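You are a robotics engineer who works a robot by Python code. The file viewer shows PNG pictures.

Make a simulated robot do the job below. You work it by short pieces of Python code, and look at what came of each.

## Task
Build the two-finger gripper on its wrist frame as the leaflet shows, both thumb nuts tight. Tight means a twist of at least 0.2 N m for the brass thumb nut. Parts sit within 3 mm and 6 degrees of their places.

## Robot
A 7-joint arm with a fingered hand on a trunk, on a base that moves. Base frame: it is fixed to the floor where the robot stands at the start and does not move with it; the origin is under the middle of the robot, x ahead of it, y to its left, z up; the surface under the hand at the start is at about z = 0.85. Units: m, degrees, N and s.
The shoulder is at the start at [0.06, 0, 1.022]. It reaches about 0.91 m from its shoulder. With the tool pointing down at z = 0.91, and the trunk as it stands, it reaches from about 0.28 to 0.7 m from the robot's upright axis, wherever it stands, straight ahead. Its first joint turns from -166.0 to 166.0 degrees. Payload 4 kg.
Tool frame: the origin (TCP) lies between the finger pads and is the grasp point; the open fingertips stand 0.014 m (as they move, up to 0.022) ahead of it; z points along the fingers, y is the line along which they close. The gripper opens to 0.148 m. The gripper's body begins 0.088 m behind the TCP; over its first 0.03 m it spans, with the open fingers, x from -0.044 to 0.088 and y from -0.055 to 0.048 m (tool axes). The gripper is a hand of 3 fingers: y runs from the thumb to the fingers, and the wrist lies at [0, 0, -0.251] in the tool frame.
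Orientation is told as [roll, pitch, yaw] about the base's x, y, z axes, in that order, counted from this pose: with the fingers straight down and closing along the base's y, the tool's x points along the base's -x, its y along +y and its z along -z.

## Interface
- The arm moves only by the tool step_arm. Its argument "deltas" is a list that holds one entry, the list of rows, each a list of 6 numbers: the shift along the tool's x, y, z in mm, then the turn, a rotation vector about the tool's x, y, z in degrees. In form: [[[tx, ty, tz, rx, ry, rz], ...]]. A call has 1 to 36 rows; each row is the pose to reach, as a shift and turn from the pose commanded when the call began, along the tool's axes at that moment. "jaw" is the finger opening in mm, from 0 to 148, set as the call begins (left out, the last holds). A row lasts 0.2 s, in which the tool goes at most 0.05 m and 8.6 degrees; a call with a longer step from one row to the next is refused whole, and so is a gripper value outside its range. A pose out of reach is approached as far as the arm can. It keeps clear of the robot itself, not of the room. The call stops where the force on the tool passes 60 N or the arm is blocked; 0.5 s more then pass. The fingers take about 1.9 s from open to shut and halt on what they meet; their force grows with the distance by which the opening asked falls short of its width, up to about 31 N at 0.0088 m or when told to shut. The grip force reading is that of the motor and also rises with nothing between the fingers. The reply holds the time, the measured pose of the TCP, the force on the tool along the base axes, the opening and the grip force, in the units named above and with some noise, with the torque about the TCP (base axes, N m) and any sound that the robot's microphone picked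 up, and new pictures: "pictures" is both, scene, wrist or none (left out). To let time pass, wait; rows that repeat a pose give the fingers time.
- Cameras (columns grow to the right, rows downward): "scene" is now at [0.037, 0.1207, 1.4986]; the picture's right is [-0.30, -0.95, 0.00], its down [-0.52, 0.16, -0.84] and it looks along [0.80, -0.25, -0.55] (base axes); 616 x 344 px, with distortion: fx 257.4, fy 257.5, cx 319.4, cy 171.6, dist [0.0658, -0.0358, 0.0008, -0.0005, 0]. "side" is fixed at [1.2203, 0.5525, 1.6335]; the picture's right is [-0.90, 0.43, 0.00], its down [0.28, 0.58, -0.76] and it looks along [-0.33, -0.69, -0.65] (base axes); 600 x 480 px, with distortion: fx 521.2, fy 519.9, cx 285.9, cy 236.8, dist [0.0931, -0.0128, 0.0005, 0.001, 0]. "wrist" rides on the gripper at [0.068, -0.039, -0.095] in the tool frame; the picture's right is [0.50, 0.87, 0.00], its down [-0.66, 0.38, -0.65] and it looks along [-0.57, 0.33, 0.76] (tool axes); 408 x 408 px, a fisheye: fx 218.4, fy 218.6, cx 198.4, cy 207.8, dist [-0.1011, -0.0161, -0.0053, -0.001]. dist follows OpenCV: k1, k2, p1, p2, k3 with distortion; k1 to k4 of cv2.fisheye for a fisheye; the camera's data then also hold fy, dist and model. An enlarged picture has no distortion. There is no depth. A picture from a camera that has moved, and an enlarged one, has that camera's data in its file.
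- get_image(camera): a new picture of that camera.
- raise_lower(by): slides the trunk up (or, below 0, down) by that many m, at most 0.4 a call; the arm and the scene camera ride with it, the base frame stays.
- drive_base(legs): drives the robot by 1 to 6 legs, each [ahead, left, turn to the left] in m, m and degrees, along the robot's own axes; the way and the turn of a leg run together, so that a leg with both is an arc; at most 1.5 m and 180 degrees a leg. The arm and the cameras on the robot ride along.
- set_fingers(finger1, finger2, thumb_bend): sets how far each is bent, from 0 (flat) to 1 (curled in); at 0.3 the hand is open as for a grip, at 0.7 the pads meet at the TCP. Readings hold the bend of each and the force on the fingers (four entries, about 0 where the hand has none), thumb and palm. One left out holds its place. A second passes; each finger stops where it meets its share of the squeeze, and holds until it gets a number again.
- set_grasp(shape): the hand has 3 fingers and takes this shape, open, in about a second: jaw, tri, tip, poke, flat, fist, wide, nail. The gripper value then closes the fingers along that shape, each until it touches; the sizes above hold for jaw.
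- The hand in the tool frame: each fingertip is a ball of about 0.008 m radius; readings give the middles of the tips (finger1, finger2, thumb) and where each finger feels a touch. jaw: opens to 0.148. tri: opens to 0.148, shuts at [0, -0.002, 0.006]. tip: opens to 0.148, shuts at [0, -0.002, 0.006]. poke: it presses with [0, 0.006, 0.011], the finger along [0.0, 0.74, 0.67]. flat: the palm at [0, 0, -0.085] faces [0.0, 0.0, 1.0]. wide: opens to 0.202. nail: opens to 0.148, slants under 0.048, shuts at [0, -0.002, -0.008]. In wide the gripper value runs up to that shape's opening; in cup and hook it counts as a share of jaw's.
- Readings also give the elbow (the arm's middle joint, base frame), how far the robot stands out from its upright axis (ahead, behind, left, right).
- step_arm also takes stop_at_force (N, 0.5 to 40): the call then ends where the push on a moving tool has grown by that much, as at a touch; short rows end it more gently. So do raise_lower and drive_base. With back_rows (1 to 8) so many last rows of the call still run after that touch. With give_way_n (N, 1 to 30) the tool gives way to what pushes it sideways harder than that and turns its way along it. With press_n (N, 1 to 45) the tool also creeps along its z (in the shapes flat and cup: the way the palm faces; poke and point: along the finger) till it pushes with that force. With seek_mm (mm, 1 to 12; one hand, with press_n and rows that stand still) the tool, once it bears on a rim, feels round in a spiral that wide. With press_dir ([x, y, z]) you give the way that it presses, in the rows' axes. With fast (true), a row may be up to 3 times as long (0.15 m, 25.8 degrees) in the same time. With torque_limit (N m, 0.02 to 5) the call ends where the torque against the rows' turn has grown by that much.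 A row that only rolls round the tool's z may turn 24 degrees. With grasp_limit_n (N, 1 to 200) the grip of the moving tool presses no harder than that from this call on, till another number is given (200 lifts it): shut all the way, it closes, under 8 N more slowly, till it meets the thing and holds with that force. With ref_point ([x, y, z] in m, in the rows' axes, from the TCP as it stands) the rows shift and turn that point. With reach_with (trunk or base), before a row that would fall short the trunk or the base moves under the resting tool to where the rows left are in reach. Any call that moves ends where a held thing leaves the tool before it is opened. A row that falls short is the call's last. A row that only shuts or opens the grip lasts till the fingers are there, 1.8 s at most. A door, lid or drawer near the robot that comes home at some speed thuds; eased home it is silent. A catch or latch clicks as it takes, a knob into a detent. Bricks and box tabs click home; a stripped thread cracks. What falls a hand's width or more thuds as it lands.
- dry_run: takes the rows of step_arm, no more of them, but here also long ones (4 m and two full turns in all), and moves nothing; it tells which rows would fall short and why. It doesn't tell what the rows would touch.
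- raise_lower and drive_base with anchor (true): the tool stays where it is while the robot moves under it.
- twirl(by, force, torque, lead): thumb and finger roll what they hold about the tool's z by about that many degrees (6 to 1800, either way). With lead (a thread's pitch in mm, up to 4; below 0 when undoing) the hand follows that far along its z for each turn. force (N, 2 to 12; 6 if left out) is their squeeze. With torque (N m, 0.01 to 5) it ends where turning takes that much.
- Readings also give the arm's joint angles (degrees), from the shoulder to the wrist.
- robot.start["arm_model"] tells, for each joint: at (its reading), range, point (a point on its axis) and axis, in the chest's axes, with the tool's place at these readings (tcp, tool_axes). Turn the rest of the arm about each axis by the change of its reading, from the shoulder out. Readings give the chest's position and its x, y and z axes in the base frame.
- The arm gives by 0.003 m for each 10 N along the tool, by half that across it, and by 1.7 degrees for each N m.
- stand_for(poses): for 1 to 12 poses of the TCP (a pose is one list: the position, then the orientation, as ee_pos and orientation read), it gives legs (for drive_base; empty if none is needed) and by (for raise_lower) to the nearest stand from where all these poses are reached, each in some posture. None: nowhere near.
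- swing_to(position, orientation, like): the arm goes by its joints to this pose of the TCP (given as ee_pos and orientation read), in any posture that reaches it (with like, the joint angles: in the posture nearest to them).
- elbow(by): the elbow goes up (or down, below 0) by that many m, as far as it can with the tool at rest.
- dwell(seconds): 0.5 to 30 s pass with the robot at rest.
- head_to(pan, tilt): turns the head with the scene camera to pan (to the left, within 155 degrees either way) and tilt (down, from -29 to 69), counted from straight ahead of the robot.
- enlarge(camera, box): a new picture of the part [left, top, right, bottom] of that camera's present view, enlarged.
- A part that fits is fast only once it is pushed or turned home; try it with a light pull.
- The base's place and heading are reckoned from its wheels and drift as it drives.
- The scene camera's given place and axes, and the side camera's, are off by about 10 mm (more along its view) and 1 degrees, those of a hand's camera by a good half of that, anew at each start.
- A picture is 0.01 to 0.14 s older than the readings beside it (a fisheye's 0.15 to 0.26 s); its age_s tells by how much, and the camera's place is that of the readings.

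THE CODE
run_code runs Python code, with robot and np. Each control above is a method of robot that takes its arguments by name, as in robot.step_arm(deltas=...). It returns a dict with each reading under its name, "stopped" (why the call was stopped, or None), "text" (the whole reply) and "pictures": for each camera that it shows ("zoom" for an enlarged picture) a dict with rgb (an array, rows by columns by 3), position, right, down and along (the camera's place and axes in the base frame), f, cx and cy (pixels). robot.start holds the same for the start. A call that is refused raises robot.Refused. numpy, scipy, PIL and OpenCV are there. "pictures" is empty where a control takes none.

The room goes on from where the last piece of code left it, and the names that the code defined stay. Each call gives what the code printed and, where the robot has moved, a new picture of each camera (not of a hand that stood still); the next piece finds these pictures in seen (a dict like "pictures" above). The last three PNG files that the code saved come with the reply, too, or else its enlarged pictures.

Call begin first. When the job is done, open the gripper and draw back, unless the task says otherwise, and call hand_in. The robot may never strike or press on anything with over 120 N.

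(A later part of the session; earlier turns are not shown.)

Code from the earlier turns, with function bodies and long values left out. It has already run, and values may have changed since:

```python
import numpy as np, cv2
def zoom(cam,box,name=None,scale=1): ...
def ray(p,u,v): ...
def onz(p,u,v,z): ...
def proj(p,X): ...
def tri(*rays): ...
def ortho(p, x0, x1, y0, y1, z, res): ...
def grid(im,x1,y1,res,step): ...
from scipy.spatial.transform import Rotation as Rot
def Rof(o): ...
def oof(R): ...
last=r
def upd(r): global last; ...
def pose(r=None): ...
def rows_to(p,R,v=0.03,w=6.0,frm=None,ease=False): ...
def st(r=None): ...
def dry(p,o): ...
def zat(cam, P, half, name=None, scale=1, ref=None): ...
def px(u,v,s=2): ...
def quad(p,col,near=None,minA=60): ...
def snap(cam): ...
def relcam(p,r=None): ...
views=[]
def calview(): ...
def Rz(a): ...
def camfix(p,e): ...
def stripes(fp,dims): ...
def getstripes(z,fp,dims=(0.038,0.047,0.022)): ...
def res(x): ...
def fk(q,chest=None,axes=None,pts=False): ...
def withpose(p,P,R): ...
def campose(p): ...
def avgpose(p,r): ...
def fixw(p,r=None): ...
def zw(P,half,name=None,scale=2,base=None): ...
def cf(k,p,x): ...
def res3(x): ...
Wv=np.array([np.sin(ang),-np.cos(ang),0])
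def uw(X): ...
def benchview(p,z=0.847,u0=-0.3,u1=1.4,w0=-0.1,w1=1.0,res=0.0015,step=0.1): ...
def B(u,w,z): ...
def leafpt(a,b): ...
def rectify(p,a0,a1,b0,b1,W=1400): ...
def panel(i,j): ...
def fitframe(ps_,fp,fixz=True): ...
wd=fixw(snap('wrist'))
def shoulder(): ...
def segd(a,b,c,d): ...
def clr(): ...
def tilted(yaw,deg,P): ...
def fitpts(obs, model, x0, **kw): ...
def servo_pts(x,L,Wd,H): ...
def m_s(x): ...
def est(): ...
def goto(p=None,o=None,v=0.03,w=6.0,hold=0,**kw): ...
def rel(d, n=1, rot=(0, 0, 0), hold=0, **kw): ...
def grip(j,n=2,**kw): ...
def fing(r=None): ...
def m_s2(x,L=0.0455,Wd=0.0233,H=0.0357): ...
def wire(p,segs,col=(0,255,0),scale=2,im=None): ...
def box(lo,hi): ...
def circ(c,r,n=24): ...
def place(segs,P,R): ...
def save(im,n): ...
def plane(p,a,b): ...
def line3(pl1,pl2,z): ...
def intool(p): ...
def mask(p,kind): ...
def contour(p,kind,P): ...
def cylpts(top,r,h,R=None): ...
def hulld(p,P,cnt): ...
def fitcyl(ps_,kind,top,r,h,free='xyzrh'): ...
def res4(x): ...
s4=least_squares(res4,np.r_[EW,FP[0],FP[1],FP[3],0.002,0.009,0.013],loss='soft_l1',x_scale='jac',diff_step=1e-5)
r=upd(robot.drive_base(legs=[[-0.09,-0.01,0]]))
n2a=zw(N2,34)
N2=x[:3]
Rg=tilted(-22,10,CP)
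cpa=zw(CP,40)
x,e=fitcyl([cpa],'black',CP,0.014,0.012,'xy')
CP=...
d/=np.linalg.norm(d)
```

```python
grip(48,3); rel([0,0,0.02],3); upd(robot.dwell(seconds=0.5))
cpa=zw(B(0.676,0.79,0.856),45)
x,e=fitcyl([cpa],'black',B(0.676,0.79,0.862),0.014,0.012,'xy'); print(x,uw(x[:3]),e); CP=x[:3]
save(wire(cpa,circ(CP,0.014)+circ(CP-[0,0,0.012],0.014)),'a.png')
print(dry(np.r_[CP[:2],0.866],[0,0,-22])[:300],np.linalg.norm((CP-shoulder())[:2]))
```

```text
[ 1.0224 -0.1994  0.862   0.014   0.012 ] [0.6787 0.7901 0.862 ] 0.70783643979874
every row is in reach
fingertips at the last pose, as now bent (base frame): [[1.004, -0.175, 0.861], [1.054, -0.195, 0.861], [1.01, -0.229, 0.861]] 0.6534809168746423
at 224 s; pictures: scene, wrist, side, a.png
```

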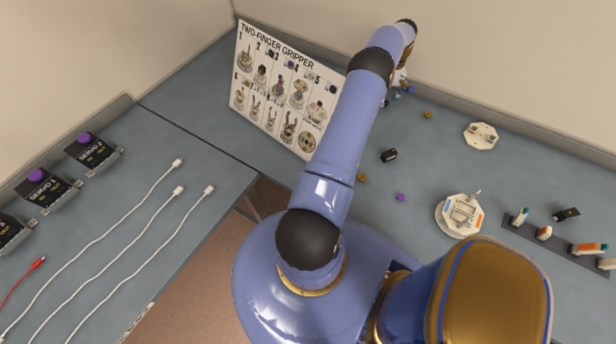

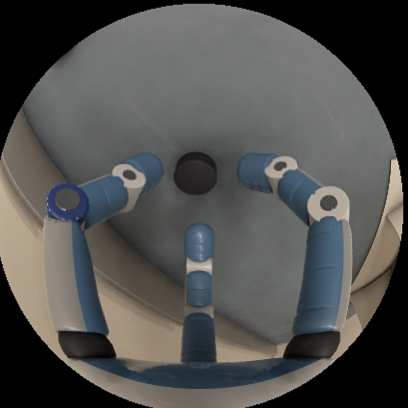

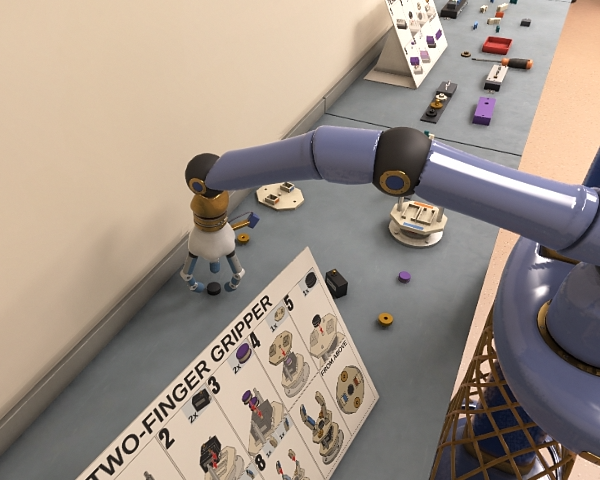

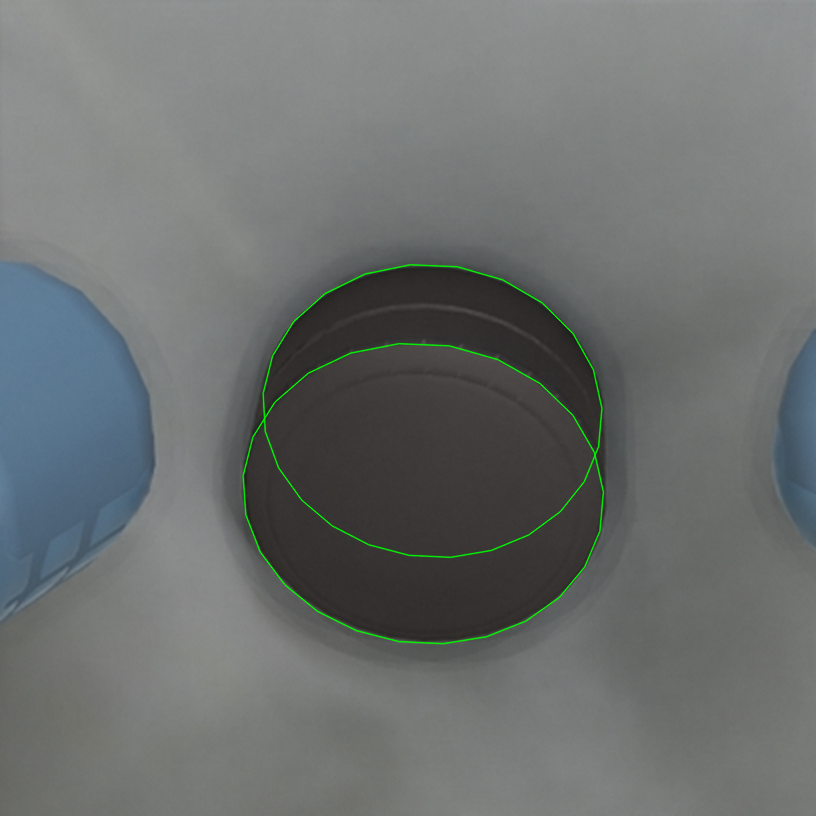

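```python
def pick_round(C,yaw,open_=44,back=0.0005,F=8):
    goto([C[0],C[1],0.876],[0,0,yaw],v=0.012,jaw=open_)
    P,_=est(); rel([C[0]-P[0],C[1]-P[1],-0.016],8,stop_at_force=1.5); st()
    rel([0,0,back],1); grip(0,6,grasp_limit_n=F); fing(); return est()[0][2]
def put_down(P,zg,open_=44):
    goto([P[0],P[1],zg+0.008],None,v=0.015)
    rel([0,0,-0.012],6,stop_at_force=2); st(); fing()
    grip(open_,3); rel([0,0,0.08],4)
zg=pick_round(CP,-22,46)
rel(np.array([0,0,0.02])-Wv*0.005,4); fing(); clr()
z2=fixw(zoom('wrist',[140,130,260,250],'a.png',1.5))
```

```text
STOPPED: stopped in row 7: the force on the tool changed by as much as was asked; the commanded pose now lies on the row's line, as far along as the tool got
t 227.2 pos [1.022, -0.1999, 0.8643] ori [0.3, -0.1, -22.5] F [-0.1, 0.4, -0.1] M [-0.01, -0.01, -0.02] w 0.0458 gf 0.1 q [81.5, 77.8, -6.8, 30.6, 7.3, 71.8, -114.7]
w 0.0232 gf 8.2 ff [6.9, 6.6, 0.1, 0.1, 7.2, 0.1] tips [[16.3, 9.9, 5.6], [-17.8, 10.2, 6.1], [-0.3, -18.9, 6.2]] bend [0.64, 0.63, 0.64] ['mean force: [-0.17, -0.06, -0.02]', 'touch: [[0.0112, 0.008, 0.0065], [-0.0127, 0.0083, 0.0061], [0.0003, -0.0121, 0.0058]]']
w 0.0232 gf 8.3 ff [7.3, 6.7, 0.0, 0.0, 7.1, 0.0] tips [[16.3, 9.9, 5.6], [-17.6, 11.1, 4.4], [-0.3, -18.9, 6.2]] bend [0.64, 0.63, 0.64] ['touch: [[0.0101, 0.007, 0.0066], [-0.0124, 0.0078, 0.0063], [0.0006, -0.0125, 0.0061]]']
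tcp [0.6788 0.7859 0.8843] elbow [0.647  0.4692 1.209 ] wrist [0.6774 0.7862 1.1353] fore-leaf 0.114 upper-leaf 0.163 hand-leaf 0.238 reach 0.649 [81.1, 73.5, -6.7, 35.8, 7.2, 71.0, -114.8]
at 231 s; pictures: scene, wrist, side, a.png
```

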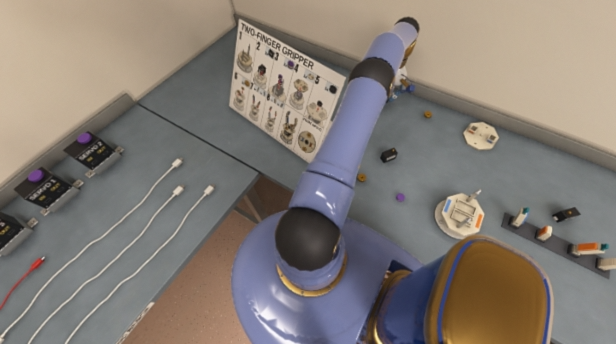

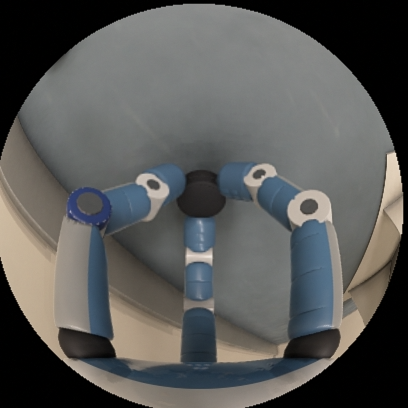

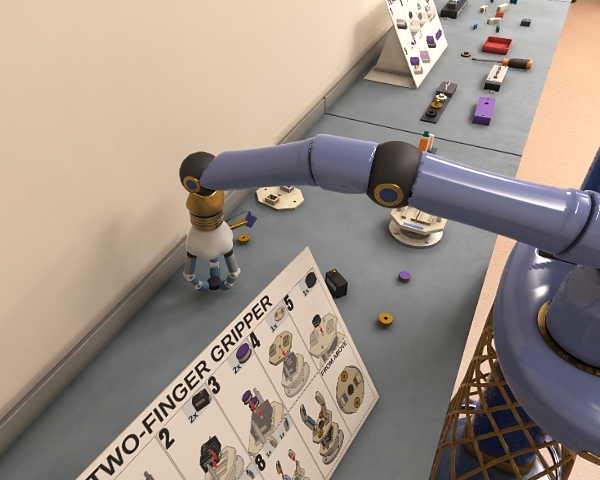

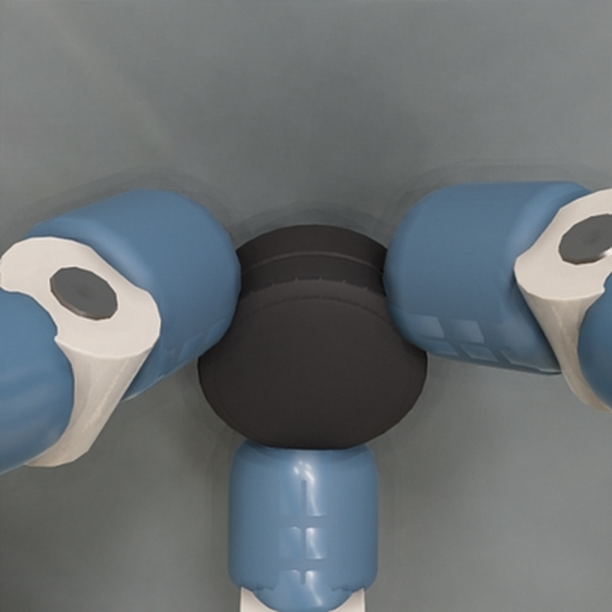

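```python
goto(B(0.62,0.73,0.93),None,v=0.015)
goto(B(0.455,0.56,0.93),None,v=0.02); clr()
put_down(B(0.455,0.56,0),zg,46)
Rg=tilted(-35,5.5,N2)
goto(B(0.51,0.74,0.94),Rg); goto(np.r_[N2[:2],0.905]-0.004*Wv,Rg,v=0.015); clr(); upd(robot.dwell(seconds=0.5))
n2a=zw(N2,40)
x,e=fitcyl([n2a],'brass',N2,0.0132,0.009,'xy'); print(x,uw(x[:3]),e); N2=x[:3]
save(wire(n2a,circ(N2,0.0132)+circ(N2-[0,0,0.009],0.0132)),'a.png')
```

```text
tcp [0.4542 0.5601 0.9309] elbow [0.5485 0.3469 1.4086] wrist [0.4533 0.5611 1.1819] fore-leaf 0.297 upper-leaf 0.391 hand-leaf 0.291 reach 0.447 [103.8, 33.1, -6.8, 107.9, 6.0, 39.6, -143.6]
STOPPED: stopped in row 6: the force on the tool changed by as much as was asked; the commanded pose now lies on the row's line, as far along as the tool got
t 239.0 pos [0.7047, -0.1583, 0.8656] ori [0.3, 0.2, -22.4] F [0.3, 1.2, 1.9] M [-0.02, -0.02, 0.04] w 0.0236 gf 8.1 q [104.9, 41.6, -5.3, 107.8, 6.8, 31.3, -144.2]
w 0.0236 gf 8.1 ff [7.9, 8.6, 0.0, 0.1, 6.4, 0.0] tips [[16.3, 9.9, 5.6], [-17.4, 10.2, 5.9], [-0.3, -18.9, 6.2]] bend [0.64, 0.64, 0.64] ['touch: [[0.0111, 0.0078, 0.0056], [-0.0129, 0.0076, 0.0047], [0.0004, -0.0118, 0.0063]]']
tcp [0.5175 0.8069 0.9049] elbow [0.5708 0.4672 1.2205] wrist [0.521  0.7821 1.1546] fore-leaf 0.208 upper-leaf 0.224 hand-leaf 0.319 reach 0.646 [94.6, 71.0, -7.6, 37.6, 7.8, 66.0, -116.5]
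[ 0.9086 -0.3152  0.8645  0.0132  0.009 ] [0.5177 0.8105 0.8645] 0.8873529912567619
at 246 s; pictures: scene, wrist, side, a.png
```

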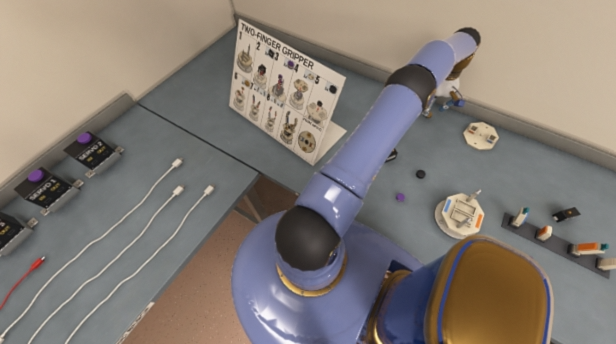

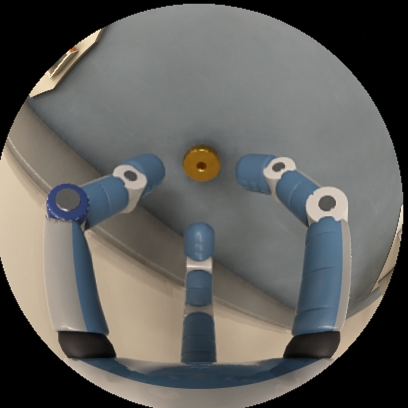

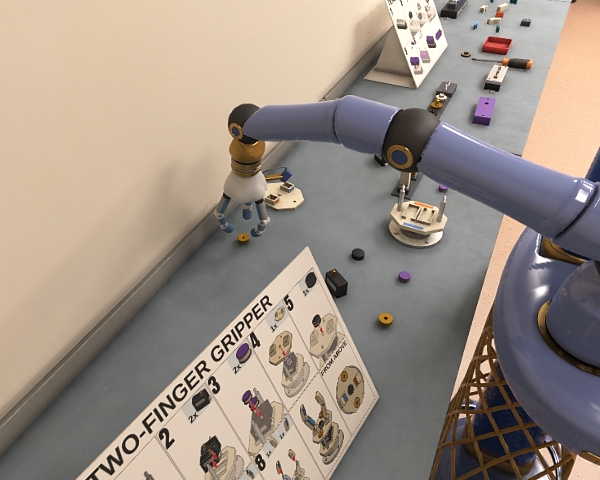

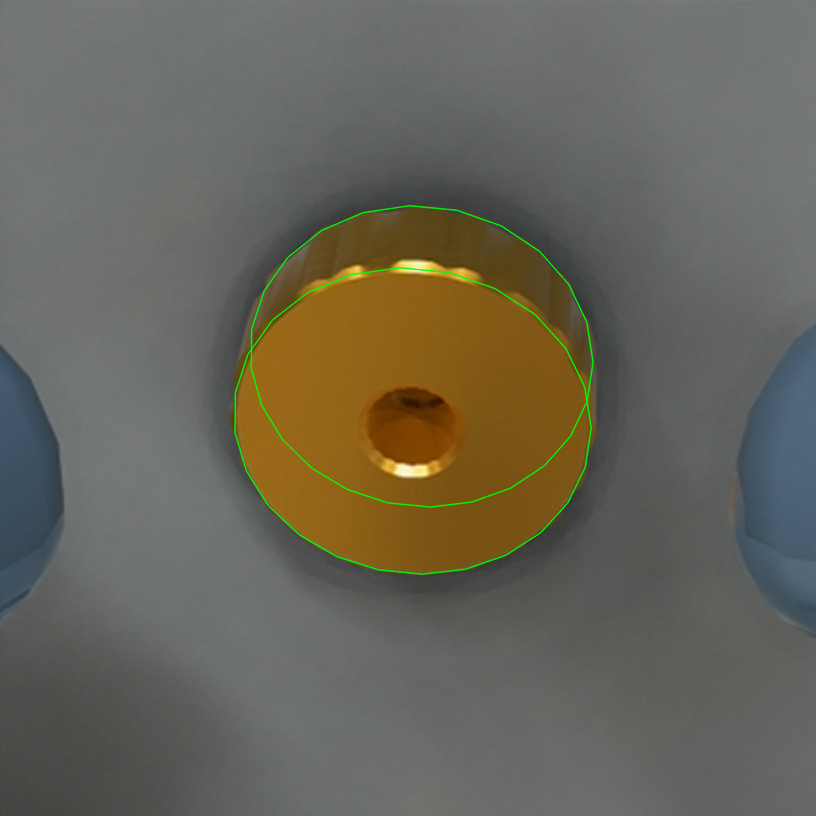

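```python
goto(np.r_[N2[:2],0.874]-0.0006*Wv,Rg,v=0.008,jaw=42)
P,_=est(); C=N2-0.0006*Wv; rel([C[0]-P[0],C[1]-P[1],-0.012],6,stop_at_force=1.5); st()
grip(0,6,grasp_limit_n=8); fing(); zg=est()[0][2]
rel(np.array([0,0,0.025])-Wv*0.005,4); fing(); clr()
z2=fixw(zoom('wrist',[140,130,260,250],'a.png',1.5))
if last['grip_force']>4 and last['grip_width']>0.018:
    goto(B(0.49,0.66,0.90),None,v=0.015)
    put_down(B(0.49,0.66,0),zg,44)
```

```text
STOPPED: stopped in row 6: the force on the tool changed by as much as was asked; the commanded pose now lies on the row's line, as far along as the tool got
t 249.0 pos [0.9086, -0.3149, 0.868] ori [-2.2, -5.0, -34.8] F [-0.7, 0.6, 2.4] M [0.03, 0.01, 0.03] w 0.0411 gf 0.0 q [94.9, 76.0, -7.4, 34.2, 7.8, 64.6, -116.2]
w 0.0221 gf 7.9 ff [7.1, 6.8, 0.1, 0.0, 7.6, 0.0] tips [[15.9, 8.9, 5.3], [-16.5, 9.9, 5.1], [-0.3, -16.9, 5.4]] bend [0.64, 0.64, 0.65] ['mean force: [-0.33, 0.36, 0.76]', 'touch: [[0.0122, 0.0074, 0.0063], [-0.0126, 0.0076, 0.0052], [0.0005, -0.0114, 0.0042]]']
w 0.0221 gf 8.0 ff [7.2, 6.9, 0.0, 0.0, 7.7, 0.0] tips [[15.9, 8.9, 5.3], [-16.5, 9.9, 5.1], [-0.3, -16.9, 5.4]] bend [0.64, 0.64, 0.65] ['touch: [[0.0126, 0.0064, 0.0058], [-0.0136, 0.0066, 0.0051], [0.0006, -0.0112, 0.0056]]']
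tcp [0.5179 0.8043 0.8915] elbow [0.5691 0.4673 1.2192] wrist [0.521  0.78   1.1413] fore-leaf 0.207 upper-leaf 0.225 hand-leaf 0.317 reach 0.644 [94.6, 71.4, -7.3, 39.2, 7.6, 64.1, -116.5]
STOPPED: stopped in row 6: the force on the tool changed by as much as was asked; the commanded pose now lies on the row's line, as far along as the tool got
t 256.9 pos [0.7921, -0.2139, 0.8656] ori [-2.4, -5.0, -35.0] F [-0.3, 1.1, 1.1] M [0.0, 0.01, 0.0] w 0.0219 gf 7.7 q [98.6, 48.4, -5.1, 92.6, 7.7, 33.8, -124.9]
w 0.0219 gf 7.7 ff [7.6, 7.0, 0.0, 0.1, 7.5, 0.1] tips [[15.9, 8.9, 5.3], [-16.5, 9.9, 5.1], [-0.3, -16.9, 5.4]] bend [0.64, 0.64, 0.65] ['touch: [[0.0115, 0.0074, 0.006], [-0.0116, 0.0077, 0.0041], [-0.0001, -0.011, 0.0053]]']
at 260 s; pictures: scene, wrist, side, a.png
```

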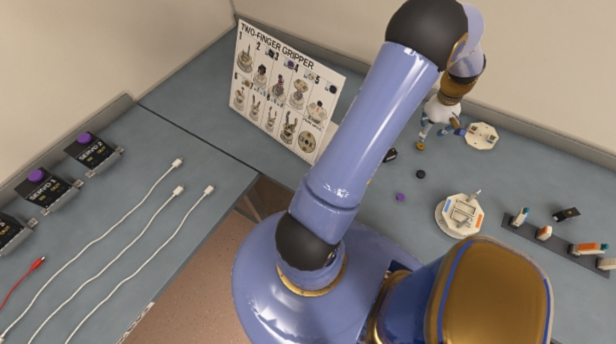

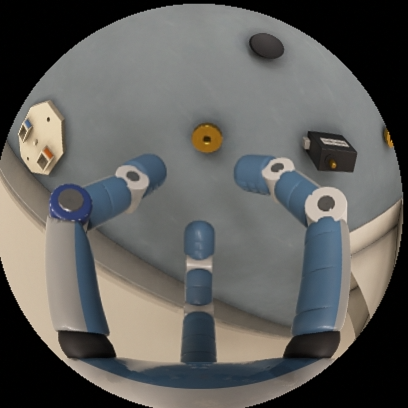

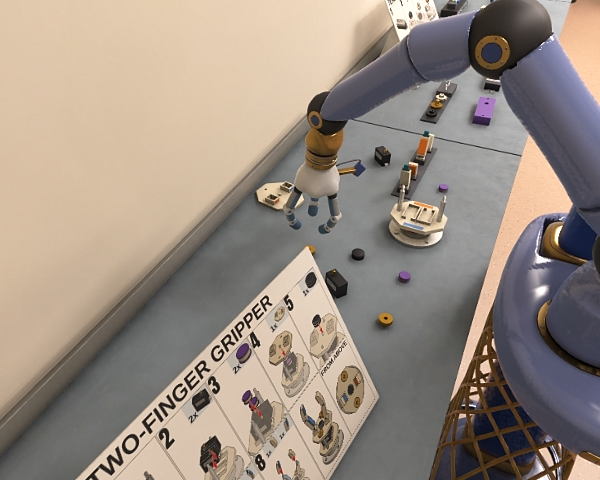

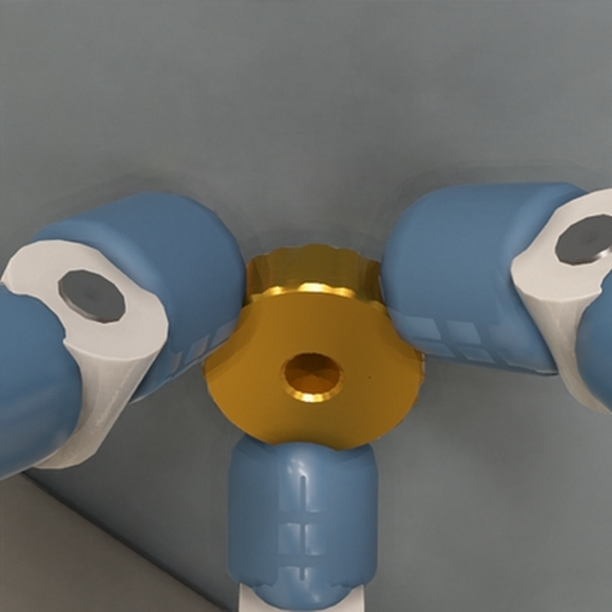

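```python
goto(B(0.50,0.55,1.08),[0,0,-35])
print(last['stands out'])
save(benchview(wd,0.0,-0.5,0.9,-0.4,0.8,0.0015),'a.png')
save(benchview(wd,0.2,-0.5,0.9,-0.4,0.8,0.0015),'b.png')
save(benchview(fixw(views[3]['w'],views[3]['r']),0.15,-0.5,0.9,-0.4,0.8,0.0015),'c.png')
```

```text
[0.261, 0.328, 0.322, 0.465]
at 262 s; pictures: scene, wrist, side, a.png, b.png, c.png
```

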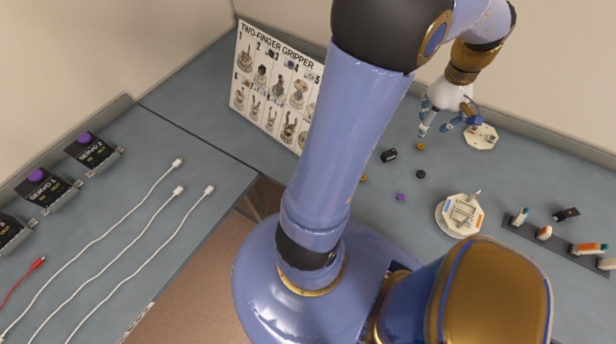

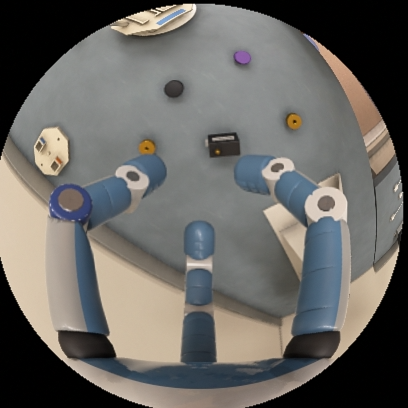

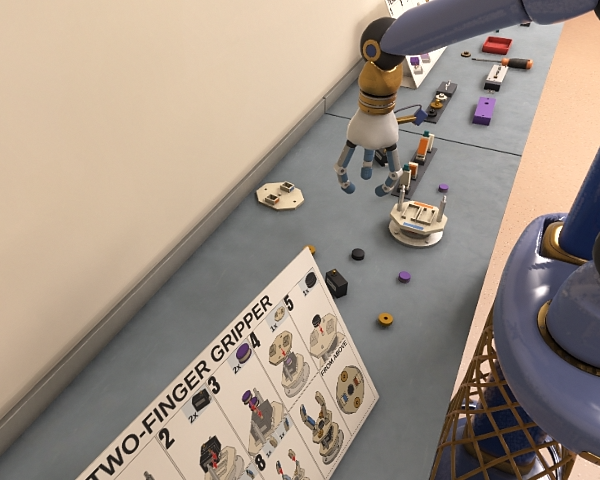

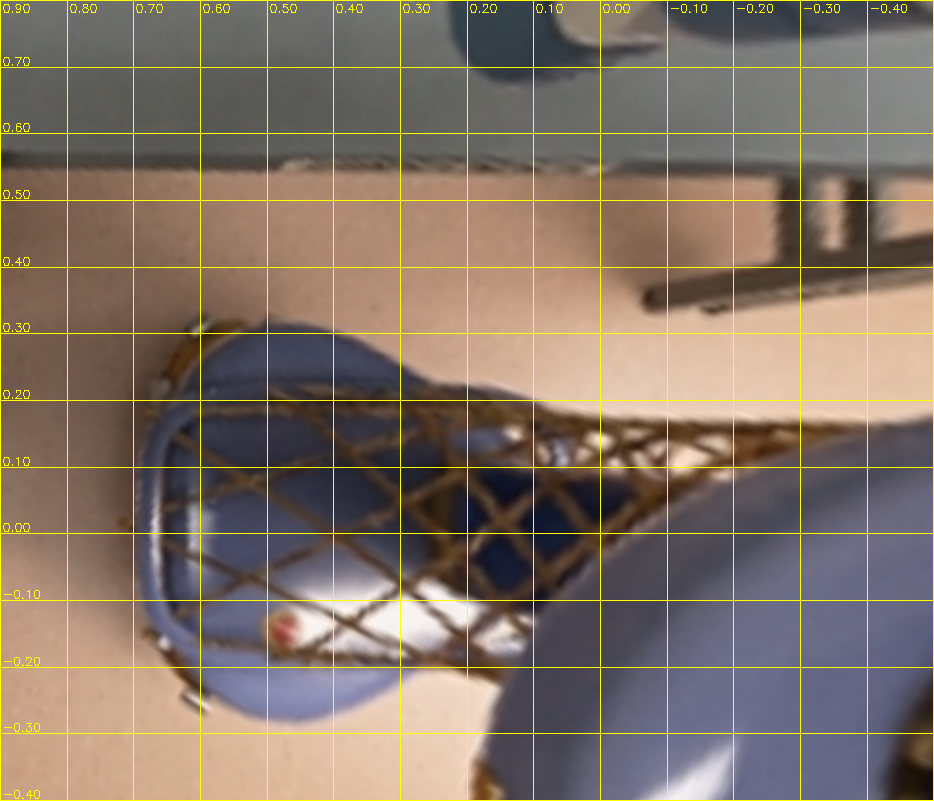

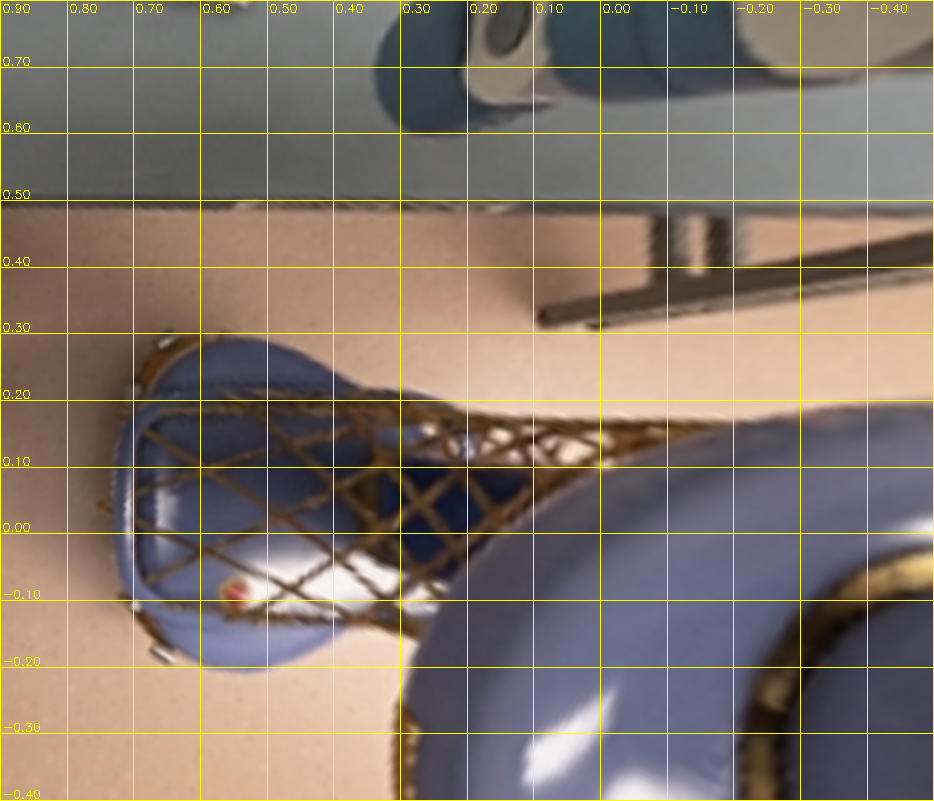

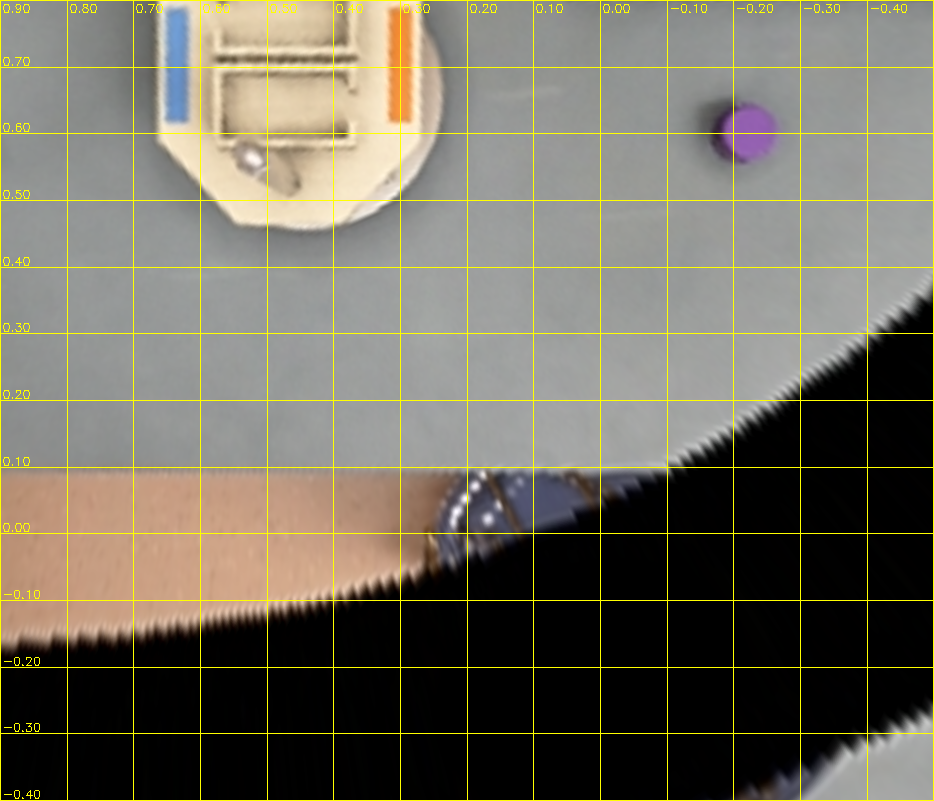

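```python
r=upd(robot.drive_base(legs=[[-0.26,0.0,0]])); print(r['robot x, y, heading'],uw(np.array(r['chest position'])),uw(shoulder()))
goto(B(0.33,0.66,1.04),[0,0,-80],jaw=120)
goto(B(0.33,0.75,0.96),[0,0,-80]); upd(robot.dwell(seconds=0.5)); clr()
PL=B(0.325,0.815,0.858)
pa=zw(PL,65,'a.png')
```

```text
[0.3107, 0.0681, 38.3] [0.2845 0.1377 1.1462] [0.3445 0.1377 1.1462]
tcp [0.3302 0.7511 0.9597] elbow [0.3594 0.4417 1.3015] wrist [0.3301 0.7505 1.2107] fore-leaf 0.426 upper-leaf 0.445 hand-leaf 0.457 reach 0.616 [85.8, 56.8, -11.7, 56.6, 10.7, 67.3, -68.2]
at 268 s; pictures: scene, wrist, side, a.png
```

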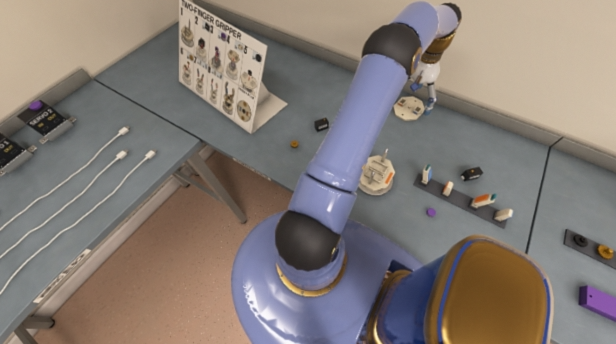

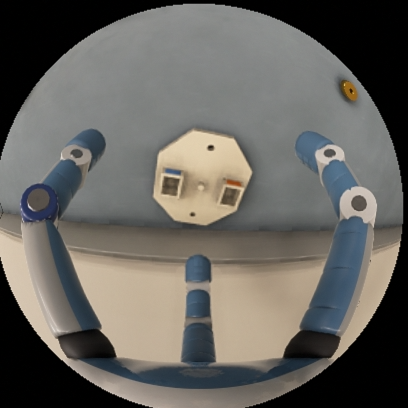

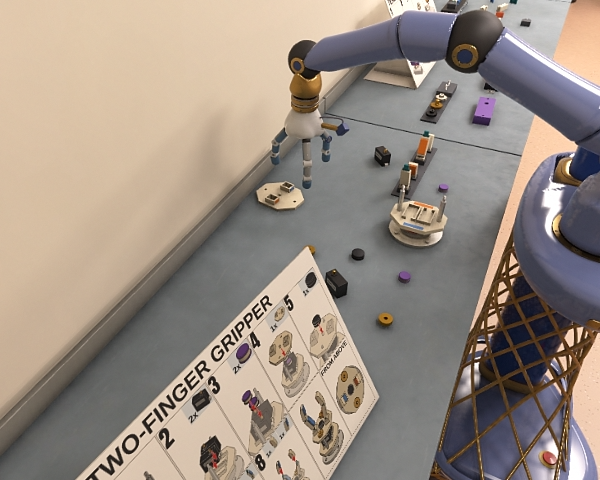

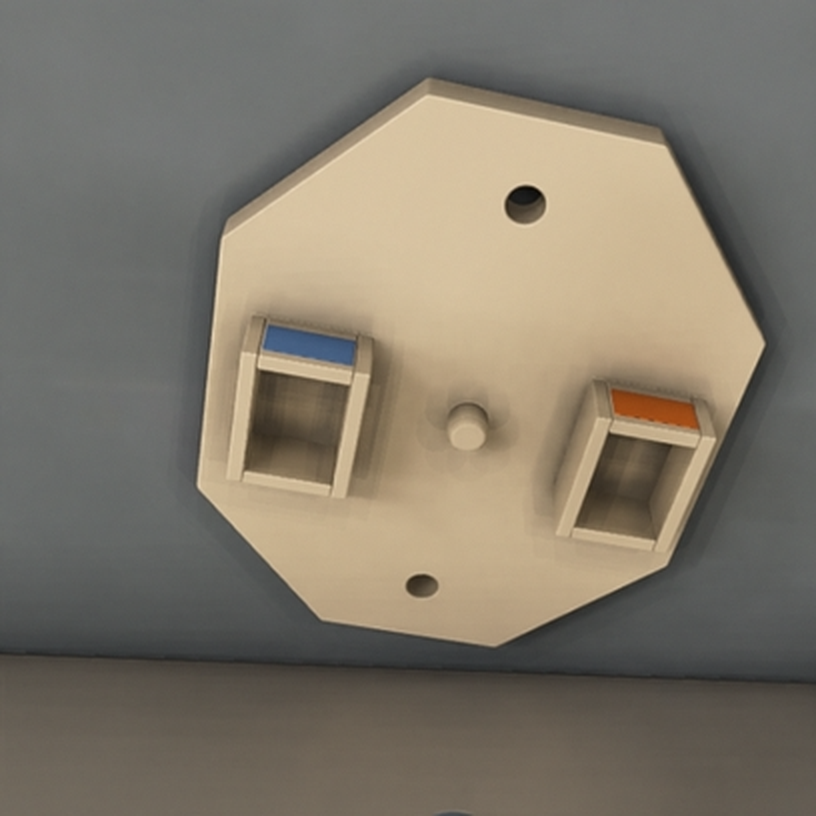

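```python
# plate frame: +x toward the blue socket, origin on the top face
def plate_model(x):
    a,b,c,d,t,hh,s0,s1,sw,sh,ph=x[4:15]
    M={('c',sx,sy,k):np.array([sx*(a if k==0 else c),sy*(b if k==0 else d),0]) for sx in (1,-1) for sy in (1,-1) for k in (0,1)}
    M.update({('b',)+k[1:]:v-[0,0,t] for k,v in list(M.items())})
    for sy in (1,-1): M[('h',sy)]=np.array([0,sy*hh,0])
    for sx in (1,-1):
        for sy in (1,-1):
            for k in (0,1):
                M[('s',sx,sy,k)]=np.array([sx*(s0,s1)[k],sy*sw,sh]); M[('sb',sx,sy,k)]=np.array([sx*(s0,s1)[k],sy*sw,0])
    M['peg']=np.array([0,0,ph])
    return {k:Rz(x[3])@v+x[:3] for k,v in M.items()}
# blue is toward -u, so +x=-u, +y=+w ; near side (toward robot) is sy=-1
ob=[(pa,('c',1,-1,1),px(428,93)),(pa,('c',-1,-1,1),px(665,144)),(pa,('c',-1,-1,0),px(766,345)),(pa,('c',-1,1,0),px(668,567)),(pa,('c',-1,1,1),px(496,647)),(pa,('c',1,1,1),px(322,620)),(pa,('c',1,1,0),px(197,486)),(pa,('c',1,-1,0),px(221,236)),
(pa,('b',1,-1,1),px(429,77)),(pa,('b',-1,-1,1),px(661,127)),(pa,('h',-1),px(525,204)),(pa,('h',1),px(422,585)),(pa,'peg',px(467,434)),
(pa,('s',1,-1,1),px(241,348)),(pa,('s',1,-1,0),px(371,374)),(pa,('s',1,1,0),px(347,498)),(pa,('s',1,1,1),px(227,479)),(pa,('sb',1,-1,1),px(252,316)),(pa,('sb',1,-1,0),px(375,339)),
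(pa,('s',-1,-1,0),px(595,416)),(pa,('s',-1,-1,1),px(717,438)),(pa,('s',-1,1,1),px(668,552)),(pa,('s',-1,1,0),px(555,534)),(pa,('sb',-1,-1,0),px(593,380)),(pa,('sb',-1,-1,1),px(706,401))]
x0=np.r_[PL,218-10,0.05,0.028,0.02,0.06,0.007,0.045,0.021,0.043,0.015,0.012,0.007]
def mm(y): return plate_model(np.r_[y[:9],0.045,y[9:]])
s=fitpts(ob,mm,np.delete(x0,9)); print(s.x,uw(s.x[:3]),np.abs(s.fun).max())
PLX=np.r_[s.x[:9],0.045,s.x[9:]]
print(uw(onz(pa,*px(400,668),0.8505)))
```

```text
[  0.7647  -0.4286   0.8598 208.5465   0.0499   0.028    0.0198   0.06
   0.0072   0.0205   0.0433   0.0141   0.0125   0.0049] [0.3345 0.8102 0.8598] 1.4729762191209943
[0.322  0.8904 0.8505]
at 268 s; pictures: none, as the robot has not moved
```

```python
pc=PLX[:3].copy(); pyaw=PLX[3]; py=Rz(pyaw)@[0,1,0]; psi=pyaw-90-150
Pg=pc+py*0.008; Rg=tilted(psi,5,Pg)
goto(np.r_[(pc-py*0.04)[:2],0.94],Rg,jaw=58)
goto(np.r_[Pg[:2],0.90],Rg,v=0.012); clr()
P,_=est(); rel([Pg[0]-P[0],Pg[1]-P[1],-0.03],10,stop_at_force=1.5); st(); fing()
rel([0,0,0.001],1)
z2=fixw(zoom('wrist',[110,100,290,280],'a.png',2))
```

```text
tcp [0.3322 0.8174 0.8997] elbow [0.3413 0.4741 1.197 ] wrist [0.3313 0.7949 1.1497] fore-leaf 0.413 upper-leaf 0.421 hand-leaf 0.478 reach 0.657 [90.6, 75.4, -1.5, 29.3, 1.7, 70.1, -111.6]
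STOPPED: stopped in row 10: the force on the tool changed by as much as was asked; the commanded pose now lies on the row's line, as far along as the tool got
t 273.9 pos [0.7683, -0.4357, 0.8757] ori [-1.7, -4.3, -31.4] F [-0.1, -0.5, 1.7] M [0.08, 0.03, 0.05] w 0.0571 gf 0.1 q [90.5, 79.0, -1.6, 26.3, 1.5, 70.2, -111.4]
w 0.0571 gf 0.1 ff [2.1, 0.0, 0.1, 0.0, 0.0, 0.0] tips [[31.1, 18.1, 5.5], [-31.9, 17.5, 5.9], [-0.4, -37.0, 6.1]] bend [0.55, 0.55, 0.55] ['touch: [[0.0332, 0.0163, 0.0151], -, -]']
at 274 s; pictures: scene, wrist, side, a.png
```

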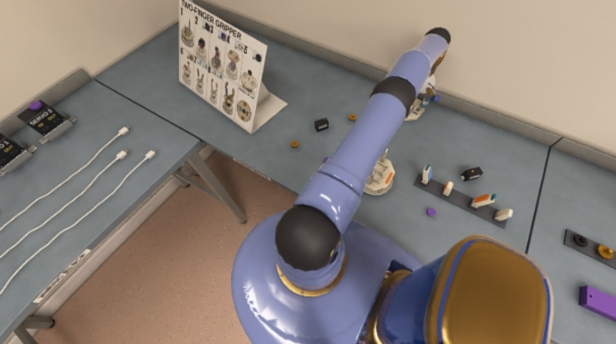

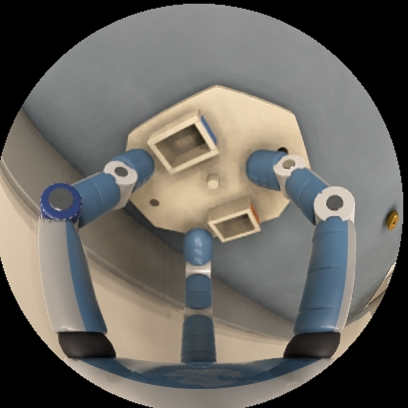

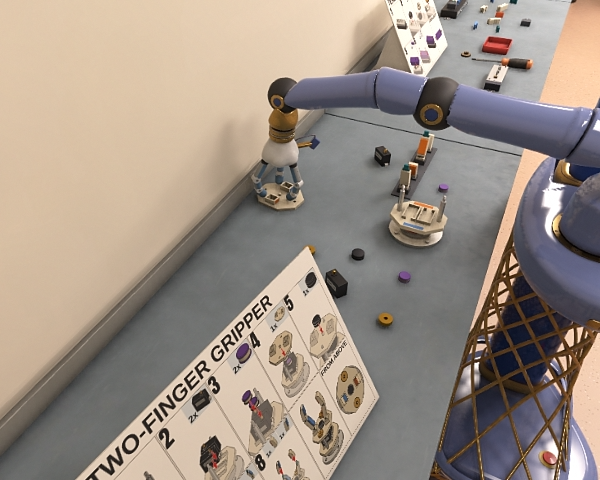

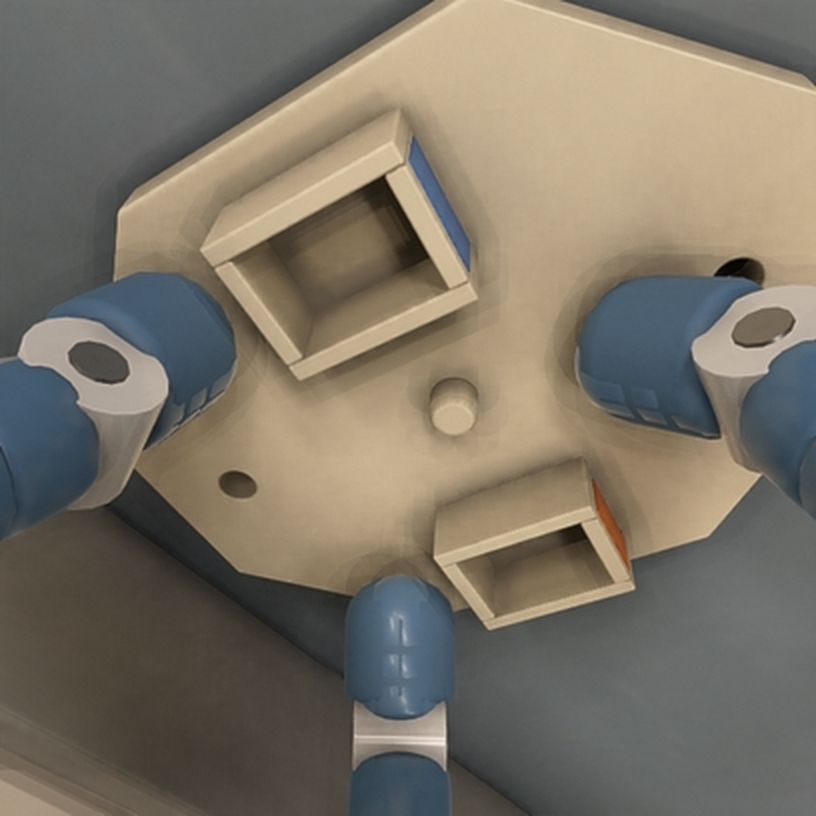

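```python
P,_=est()
goto(np.r_[(P-Wv*0.05)[:2],0.8750],[0,0,psi],v=0.004,stop_at_force=6); st(); fing()
P,_=est()
goto(np.r_[(P-Wv*0.085)[:2],0.8750],[0,0,psi],v=0.005,stop_at_force=6); st(); fing()
rel(Wv*0.004,1); rel([0,0,0.09],5); upd(robot.dwell(seconds=0.5))
pa=zw(B(0.335,0.68,0.858),75,'a.png')
```

```text
t 277.4 pos [0.7373, -0.397, 0.8728] ori [-0.5, -0.6, -31.6] F [-0.8, 0.3, -0.4] M [-0.01, -0.02, 0.02] w 0.0575 gf 0.1 q [90.3, 67.0, -1.6, 51.1, 1.4, 61.2, -111.7]
w 0.0575 gf 0.1 ff [0.1, 0.2, 0.0, 0.0, 0.1, 0.0] tips [[31.4, 19.1, 6.5], [-31.9, 17.5, 5.9], [-0.4, -37.0, 6.1]] bend [0.54, 0.54, 0.55] []
t 281.7 pos [0.6842, -0.3298, 0.8778] ori [0.3, 0.4, -31.6] F [0.7, -0.1, 0.3] M [0.01, 0.01, -0.01] w 0.0575 gf 0.1 q [90.5, 52.0, -1.2, 81.9, 1.3, 46.5, -112.3]
w 0.0575 gf 0.1 ff [0.0, 0.1, 0.1, 0.0, 0.0, 0.1] tips [[31.4, 19.1, 6.5], [-31.9, 17.5, 5.9], [-0.4, -37.0, 6.1]] bend [0.54, 0.54, 0.55] []
at 284 s; pictures: scene, wrist, side, a.png
```

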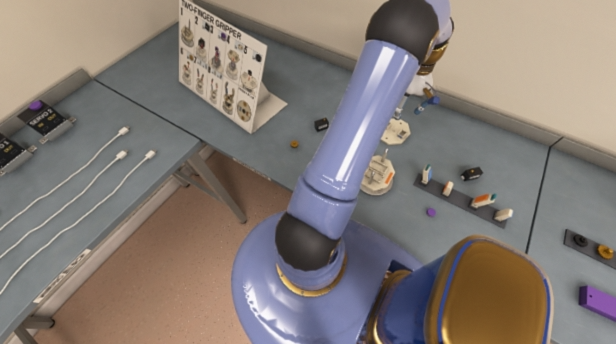

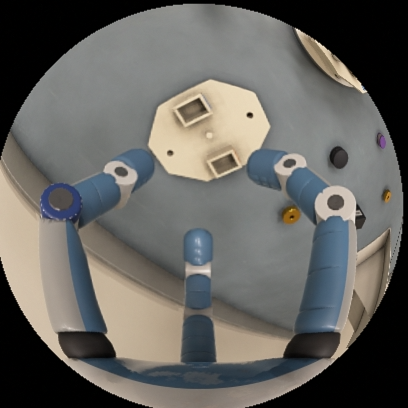

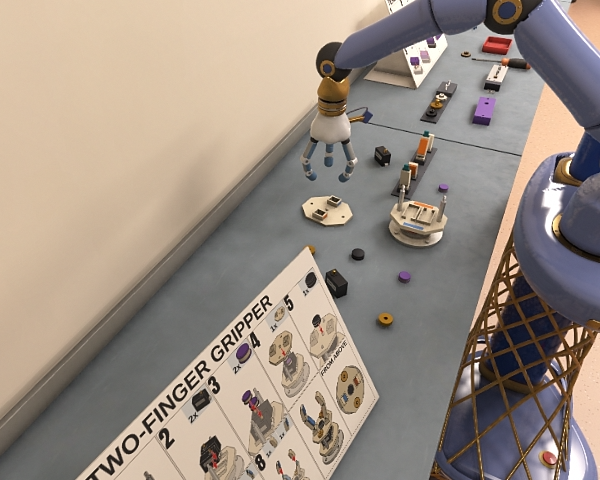

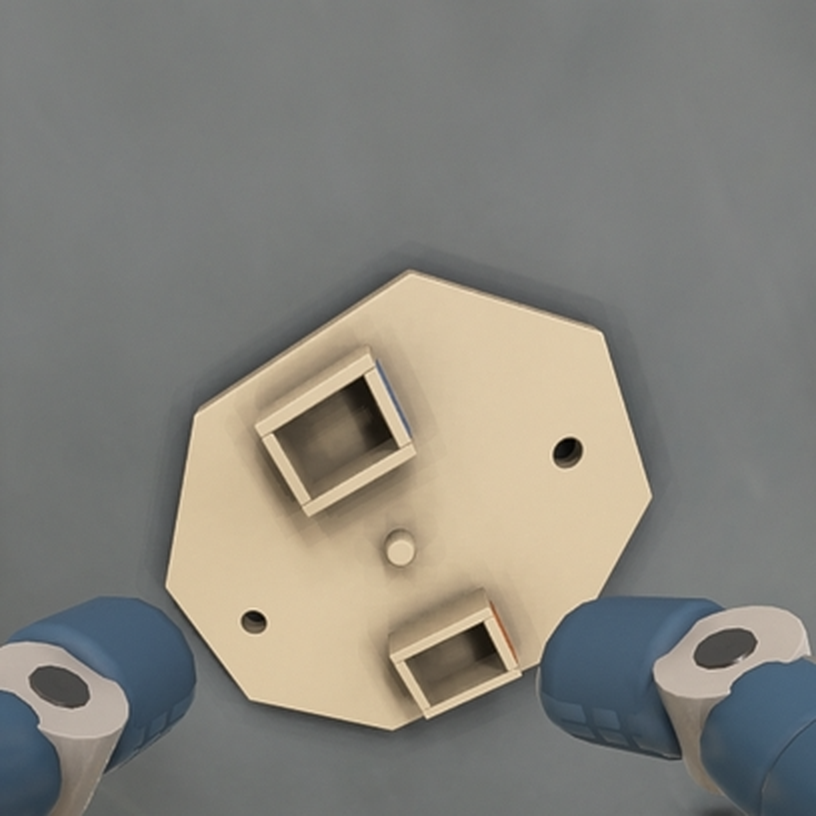

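```python
goto(B(0.36,0.60,1.14),[0,0,-50])
r=upd(robot.drive_base(legs=[[-0.05,0.045,0]])); print(r['robot x, y, heading'],uw(shoulder()))
r=upd(robot.raise_lower(by=-0.08)); print(uw(shoulder()))
goto(B(0.315,0.47,1.05),[0,0,-80],jaw=148); clr()
r=upd(robot.elbow(by=-0.06)); clr()
r=upd(robot.head_to(pan=-82,tilt=52)); clr()
```

```text
[0.2401, 0.0728, 38.3] [0.2942 0.0948 1.1473]
[0.2933 0.095  1.0673]
tcp [0.3169 0.4723 1.0484] elbow [0.3006 0.1597 1.3981] wrist [0.3163 0.4734 1.2994] fore-leaf 0.475 upper-leaf 0.632 hand-leaf 0.437 reach 0.445 [78.3, 5.4, -9.0, 108.9, 1.1, 65.8, -59.4]
tcp [0.3168 0.4723 1.0486] elbow [0.4651 0.1849 1.3457] wrist [0.3164 0.473  1.2996] fore-leaf 0.466 upper-leaf 0.521 hand-leaf 0.437 reach 0.445 [17.2, 34.6, -93.8, 108.8, 35.7, 76.8, -92.9]
tcp [0.3169 0.4723 1.0485] elbow [0.462  0.1857 1.3452] wrist [0.3168 0.4733 1.2995] fore-leaf 0.466 upper-leaf 0.522 hand-leaf 0.437 reach 0.445 [17.3, 34.6, -93.7, 108.8, 35.6, 76.7, -92.8]
at 294 s; pictures: scene, wrist, side
```

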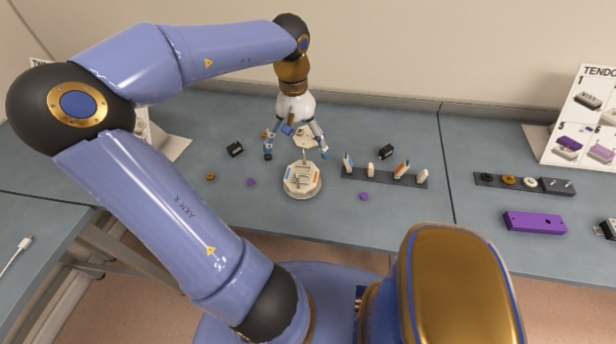

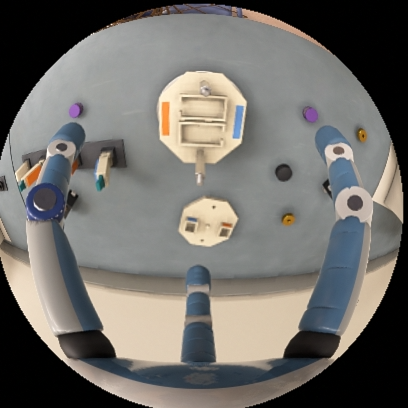

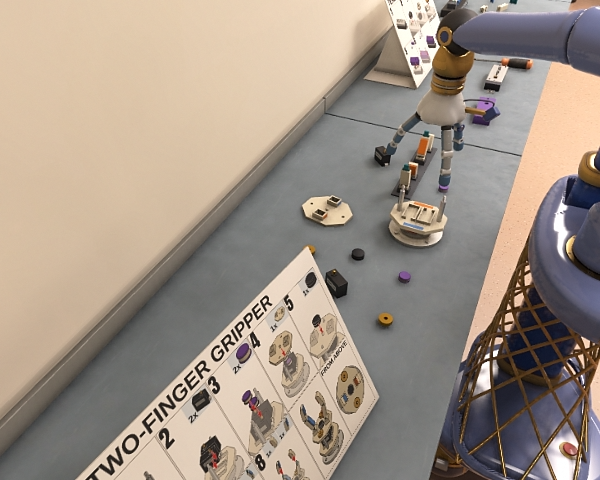

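```python
upd(robot.dwell(seconds=0.5))
FPa=np.r_[B(0.315,0.47,0.9003),37.7]
z=zw(FPa[:3],60); FPa,n,e=fitframe([z],FPa); print(FPa,n,e,uw(FPa[:3]))
views2=[]
def calview2():
    upd(robot.dwell(seconds=0.6)); w=snap('wrist'); d=np.linalg.norm(FPa[:3]-w['position'])
    z=zat('wrist',FPa[:3],min(110,max(35,218*0.062/d)),ref=fixw(w))
    views2.append(dict(r={k:v for k,v in last.items() if k!='pictures'},w=w,z=z))
c=FPa[:3]
for yaw,dz,tl in [(-80,0.10,(0,0)),(-20,0.10,(0,0)),(-50,0.13,(15,0)),(-80,0.13,(-12,12)),(-140,0.10,(0,0)),(-170,0.14,(0,15)),(-200,0.10,(0,0)),(-260,0.10,(0,0)),(-230,0.14,(-12,-12)),(-110,0.18,(0,0)),(-110,0.13,(12,-12)),(-60,0.10,(0,0))]:
    R=Rot.from_rotvec([tl[0],tl[1],0],degrees=True).as_matrix()@Rof([0,0,yaw])
    if abs((oof(pose()[1])[2]-yaw+180)%360-180)>100: goto(c+[0,0,0.14],[0,0,yaw+(-60 if yaw>-200 else 60)])
    goto(c+[0,0,dz]-np.r_[R[:2,2]*0.08,0],R); calview2()
clr()
save(np.vstack([np.hstack([v['z']['rgb'] for v in views2[i:i+4]]) for i in (0,4,8)]),'a.png')
```

```text
[ 0.5413 -0.1711  0.9003 37.976 ] 2 0.3008806448043163 [0.3187 0.4698 0.9003]
tcp [0.3194 0.4709 1.0015] elbow [0.421  0.186  1.3684] wrist [0.3198 0.4714 1.2525] fore-leaf 0.456 upper-leaf 0.555 hand-leaf 0.434 reach 0.424 [22.6, 25.4, -77.8, 113.8, 27.8, 63.5, -104.2]
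at 327 s; pictures: scene, wrist, side, a.png
```

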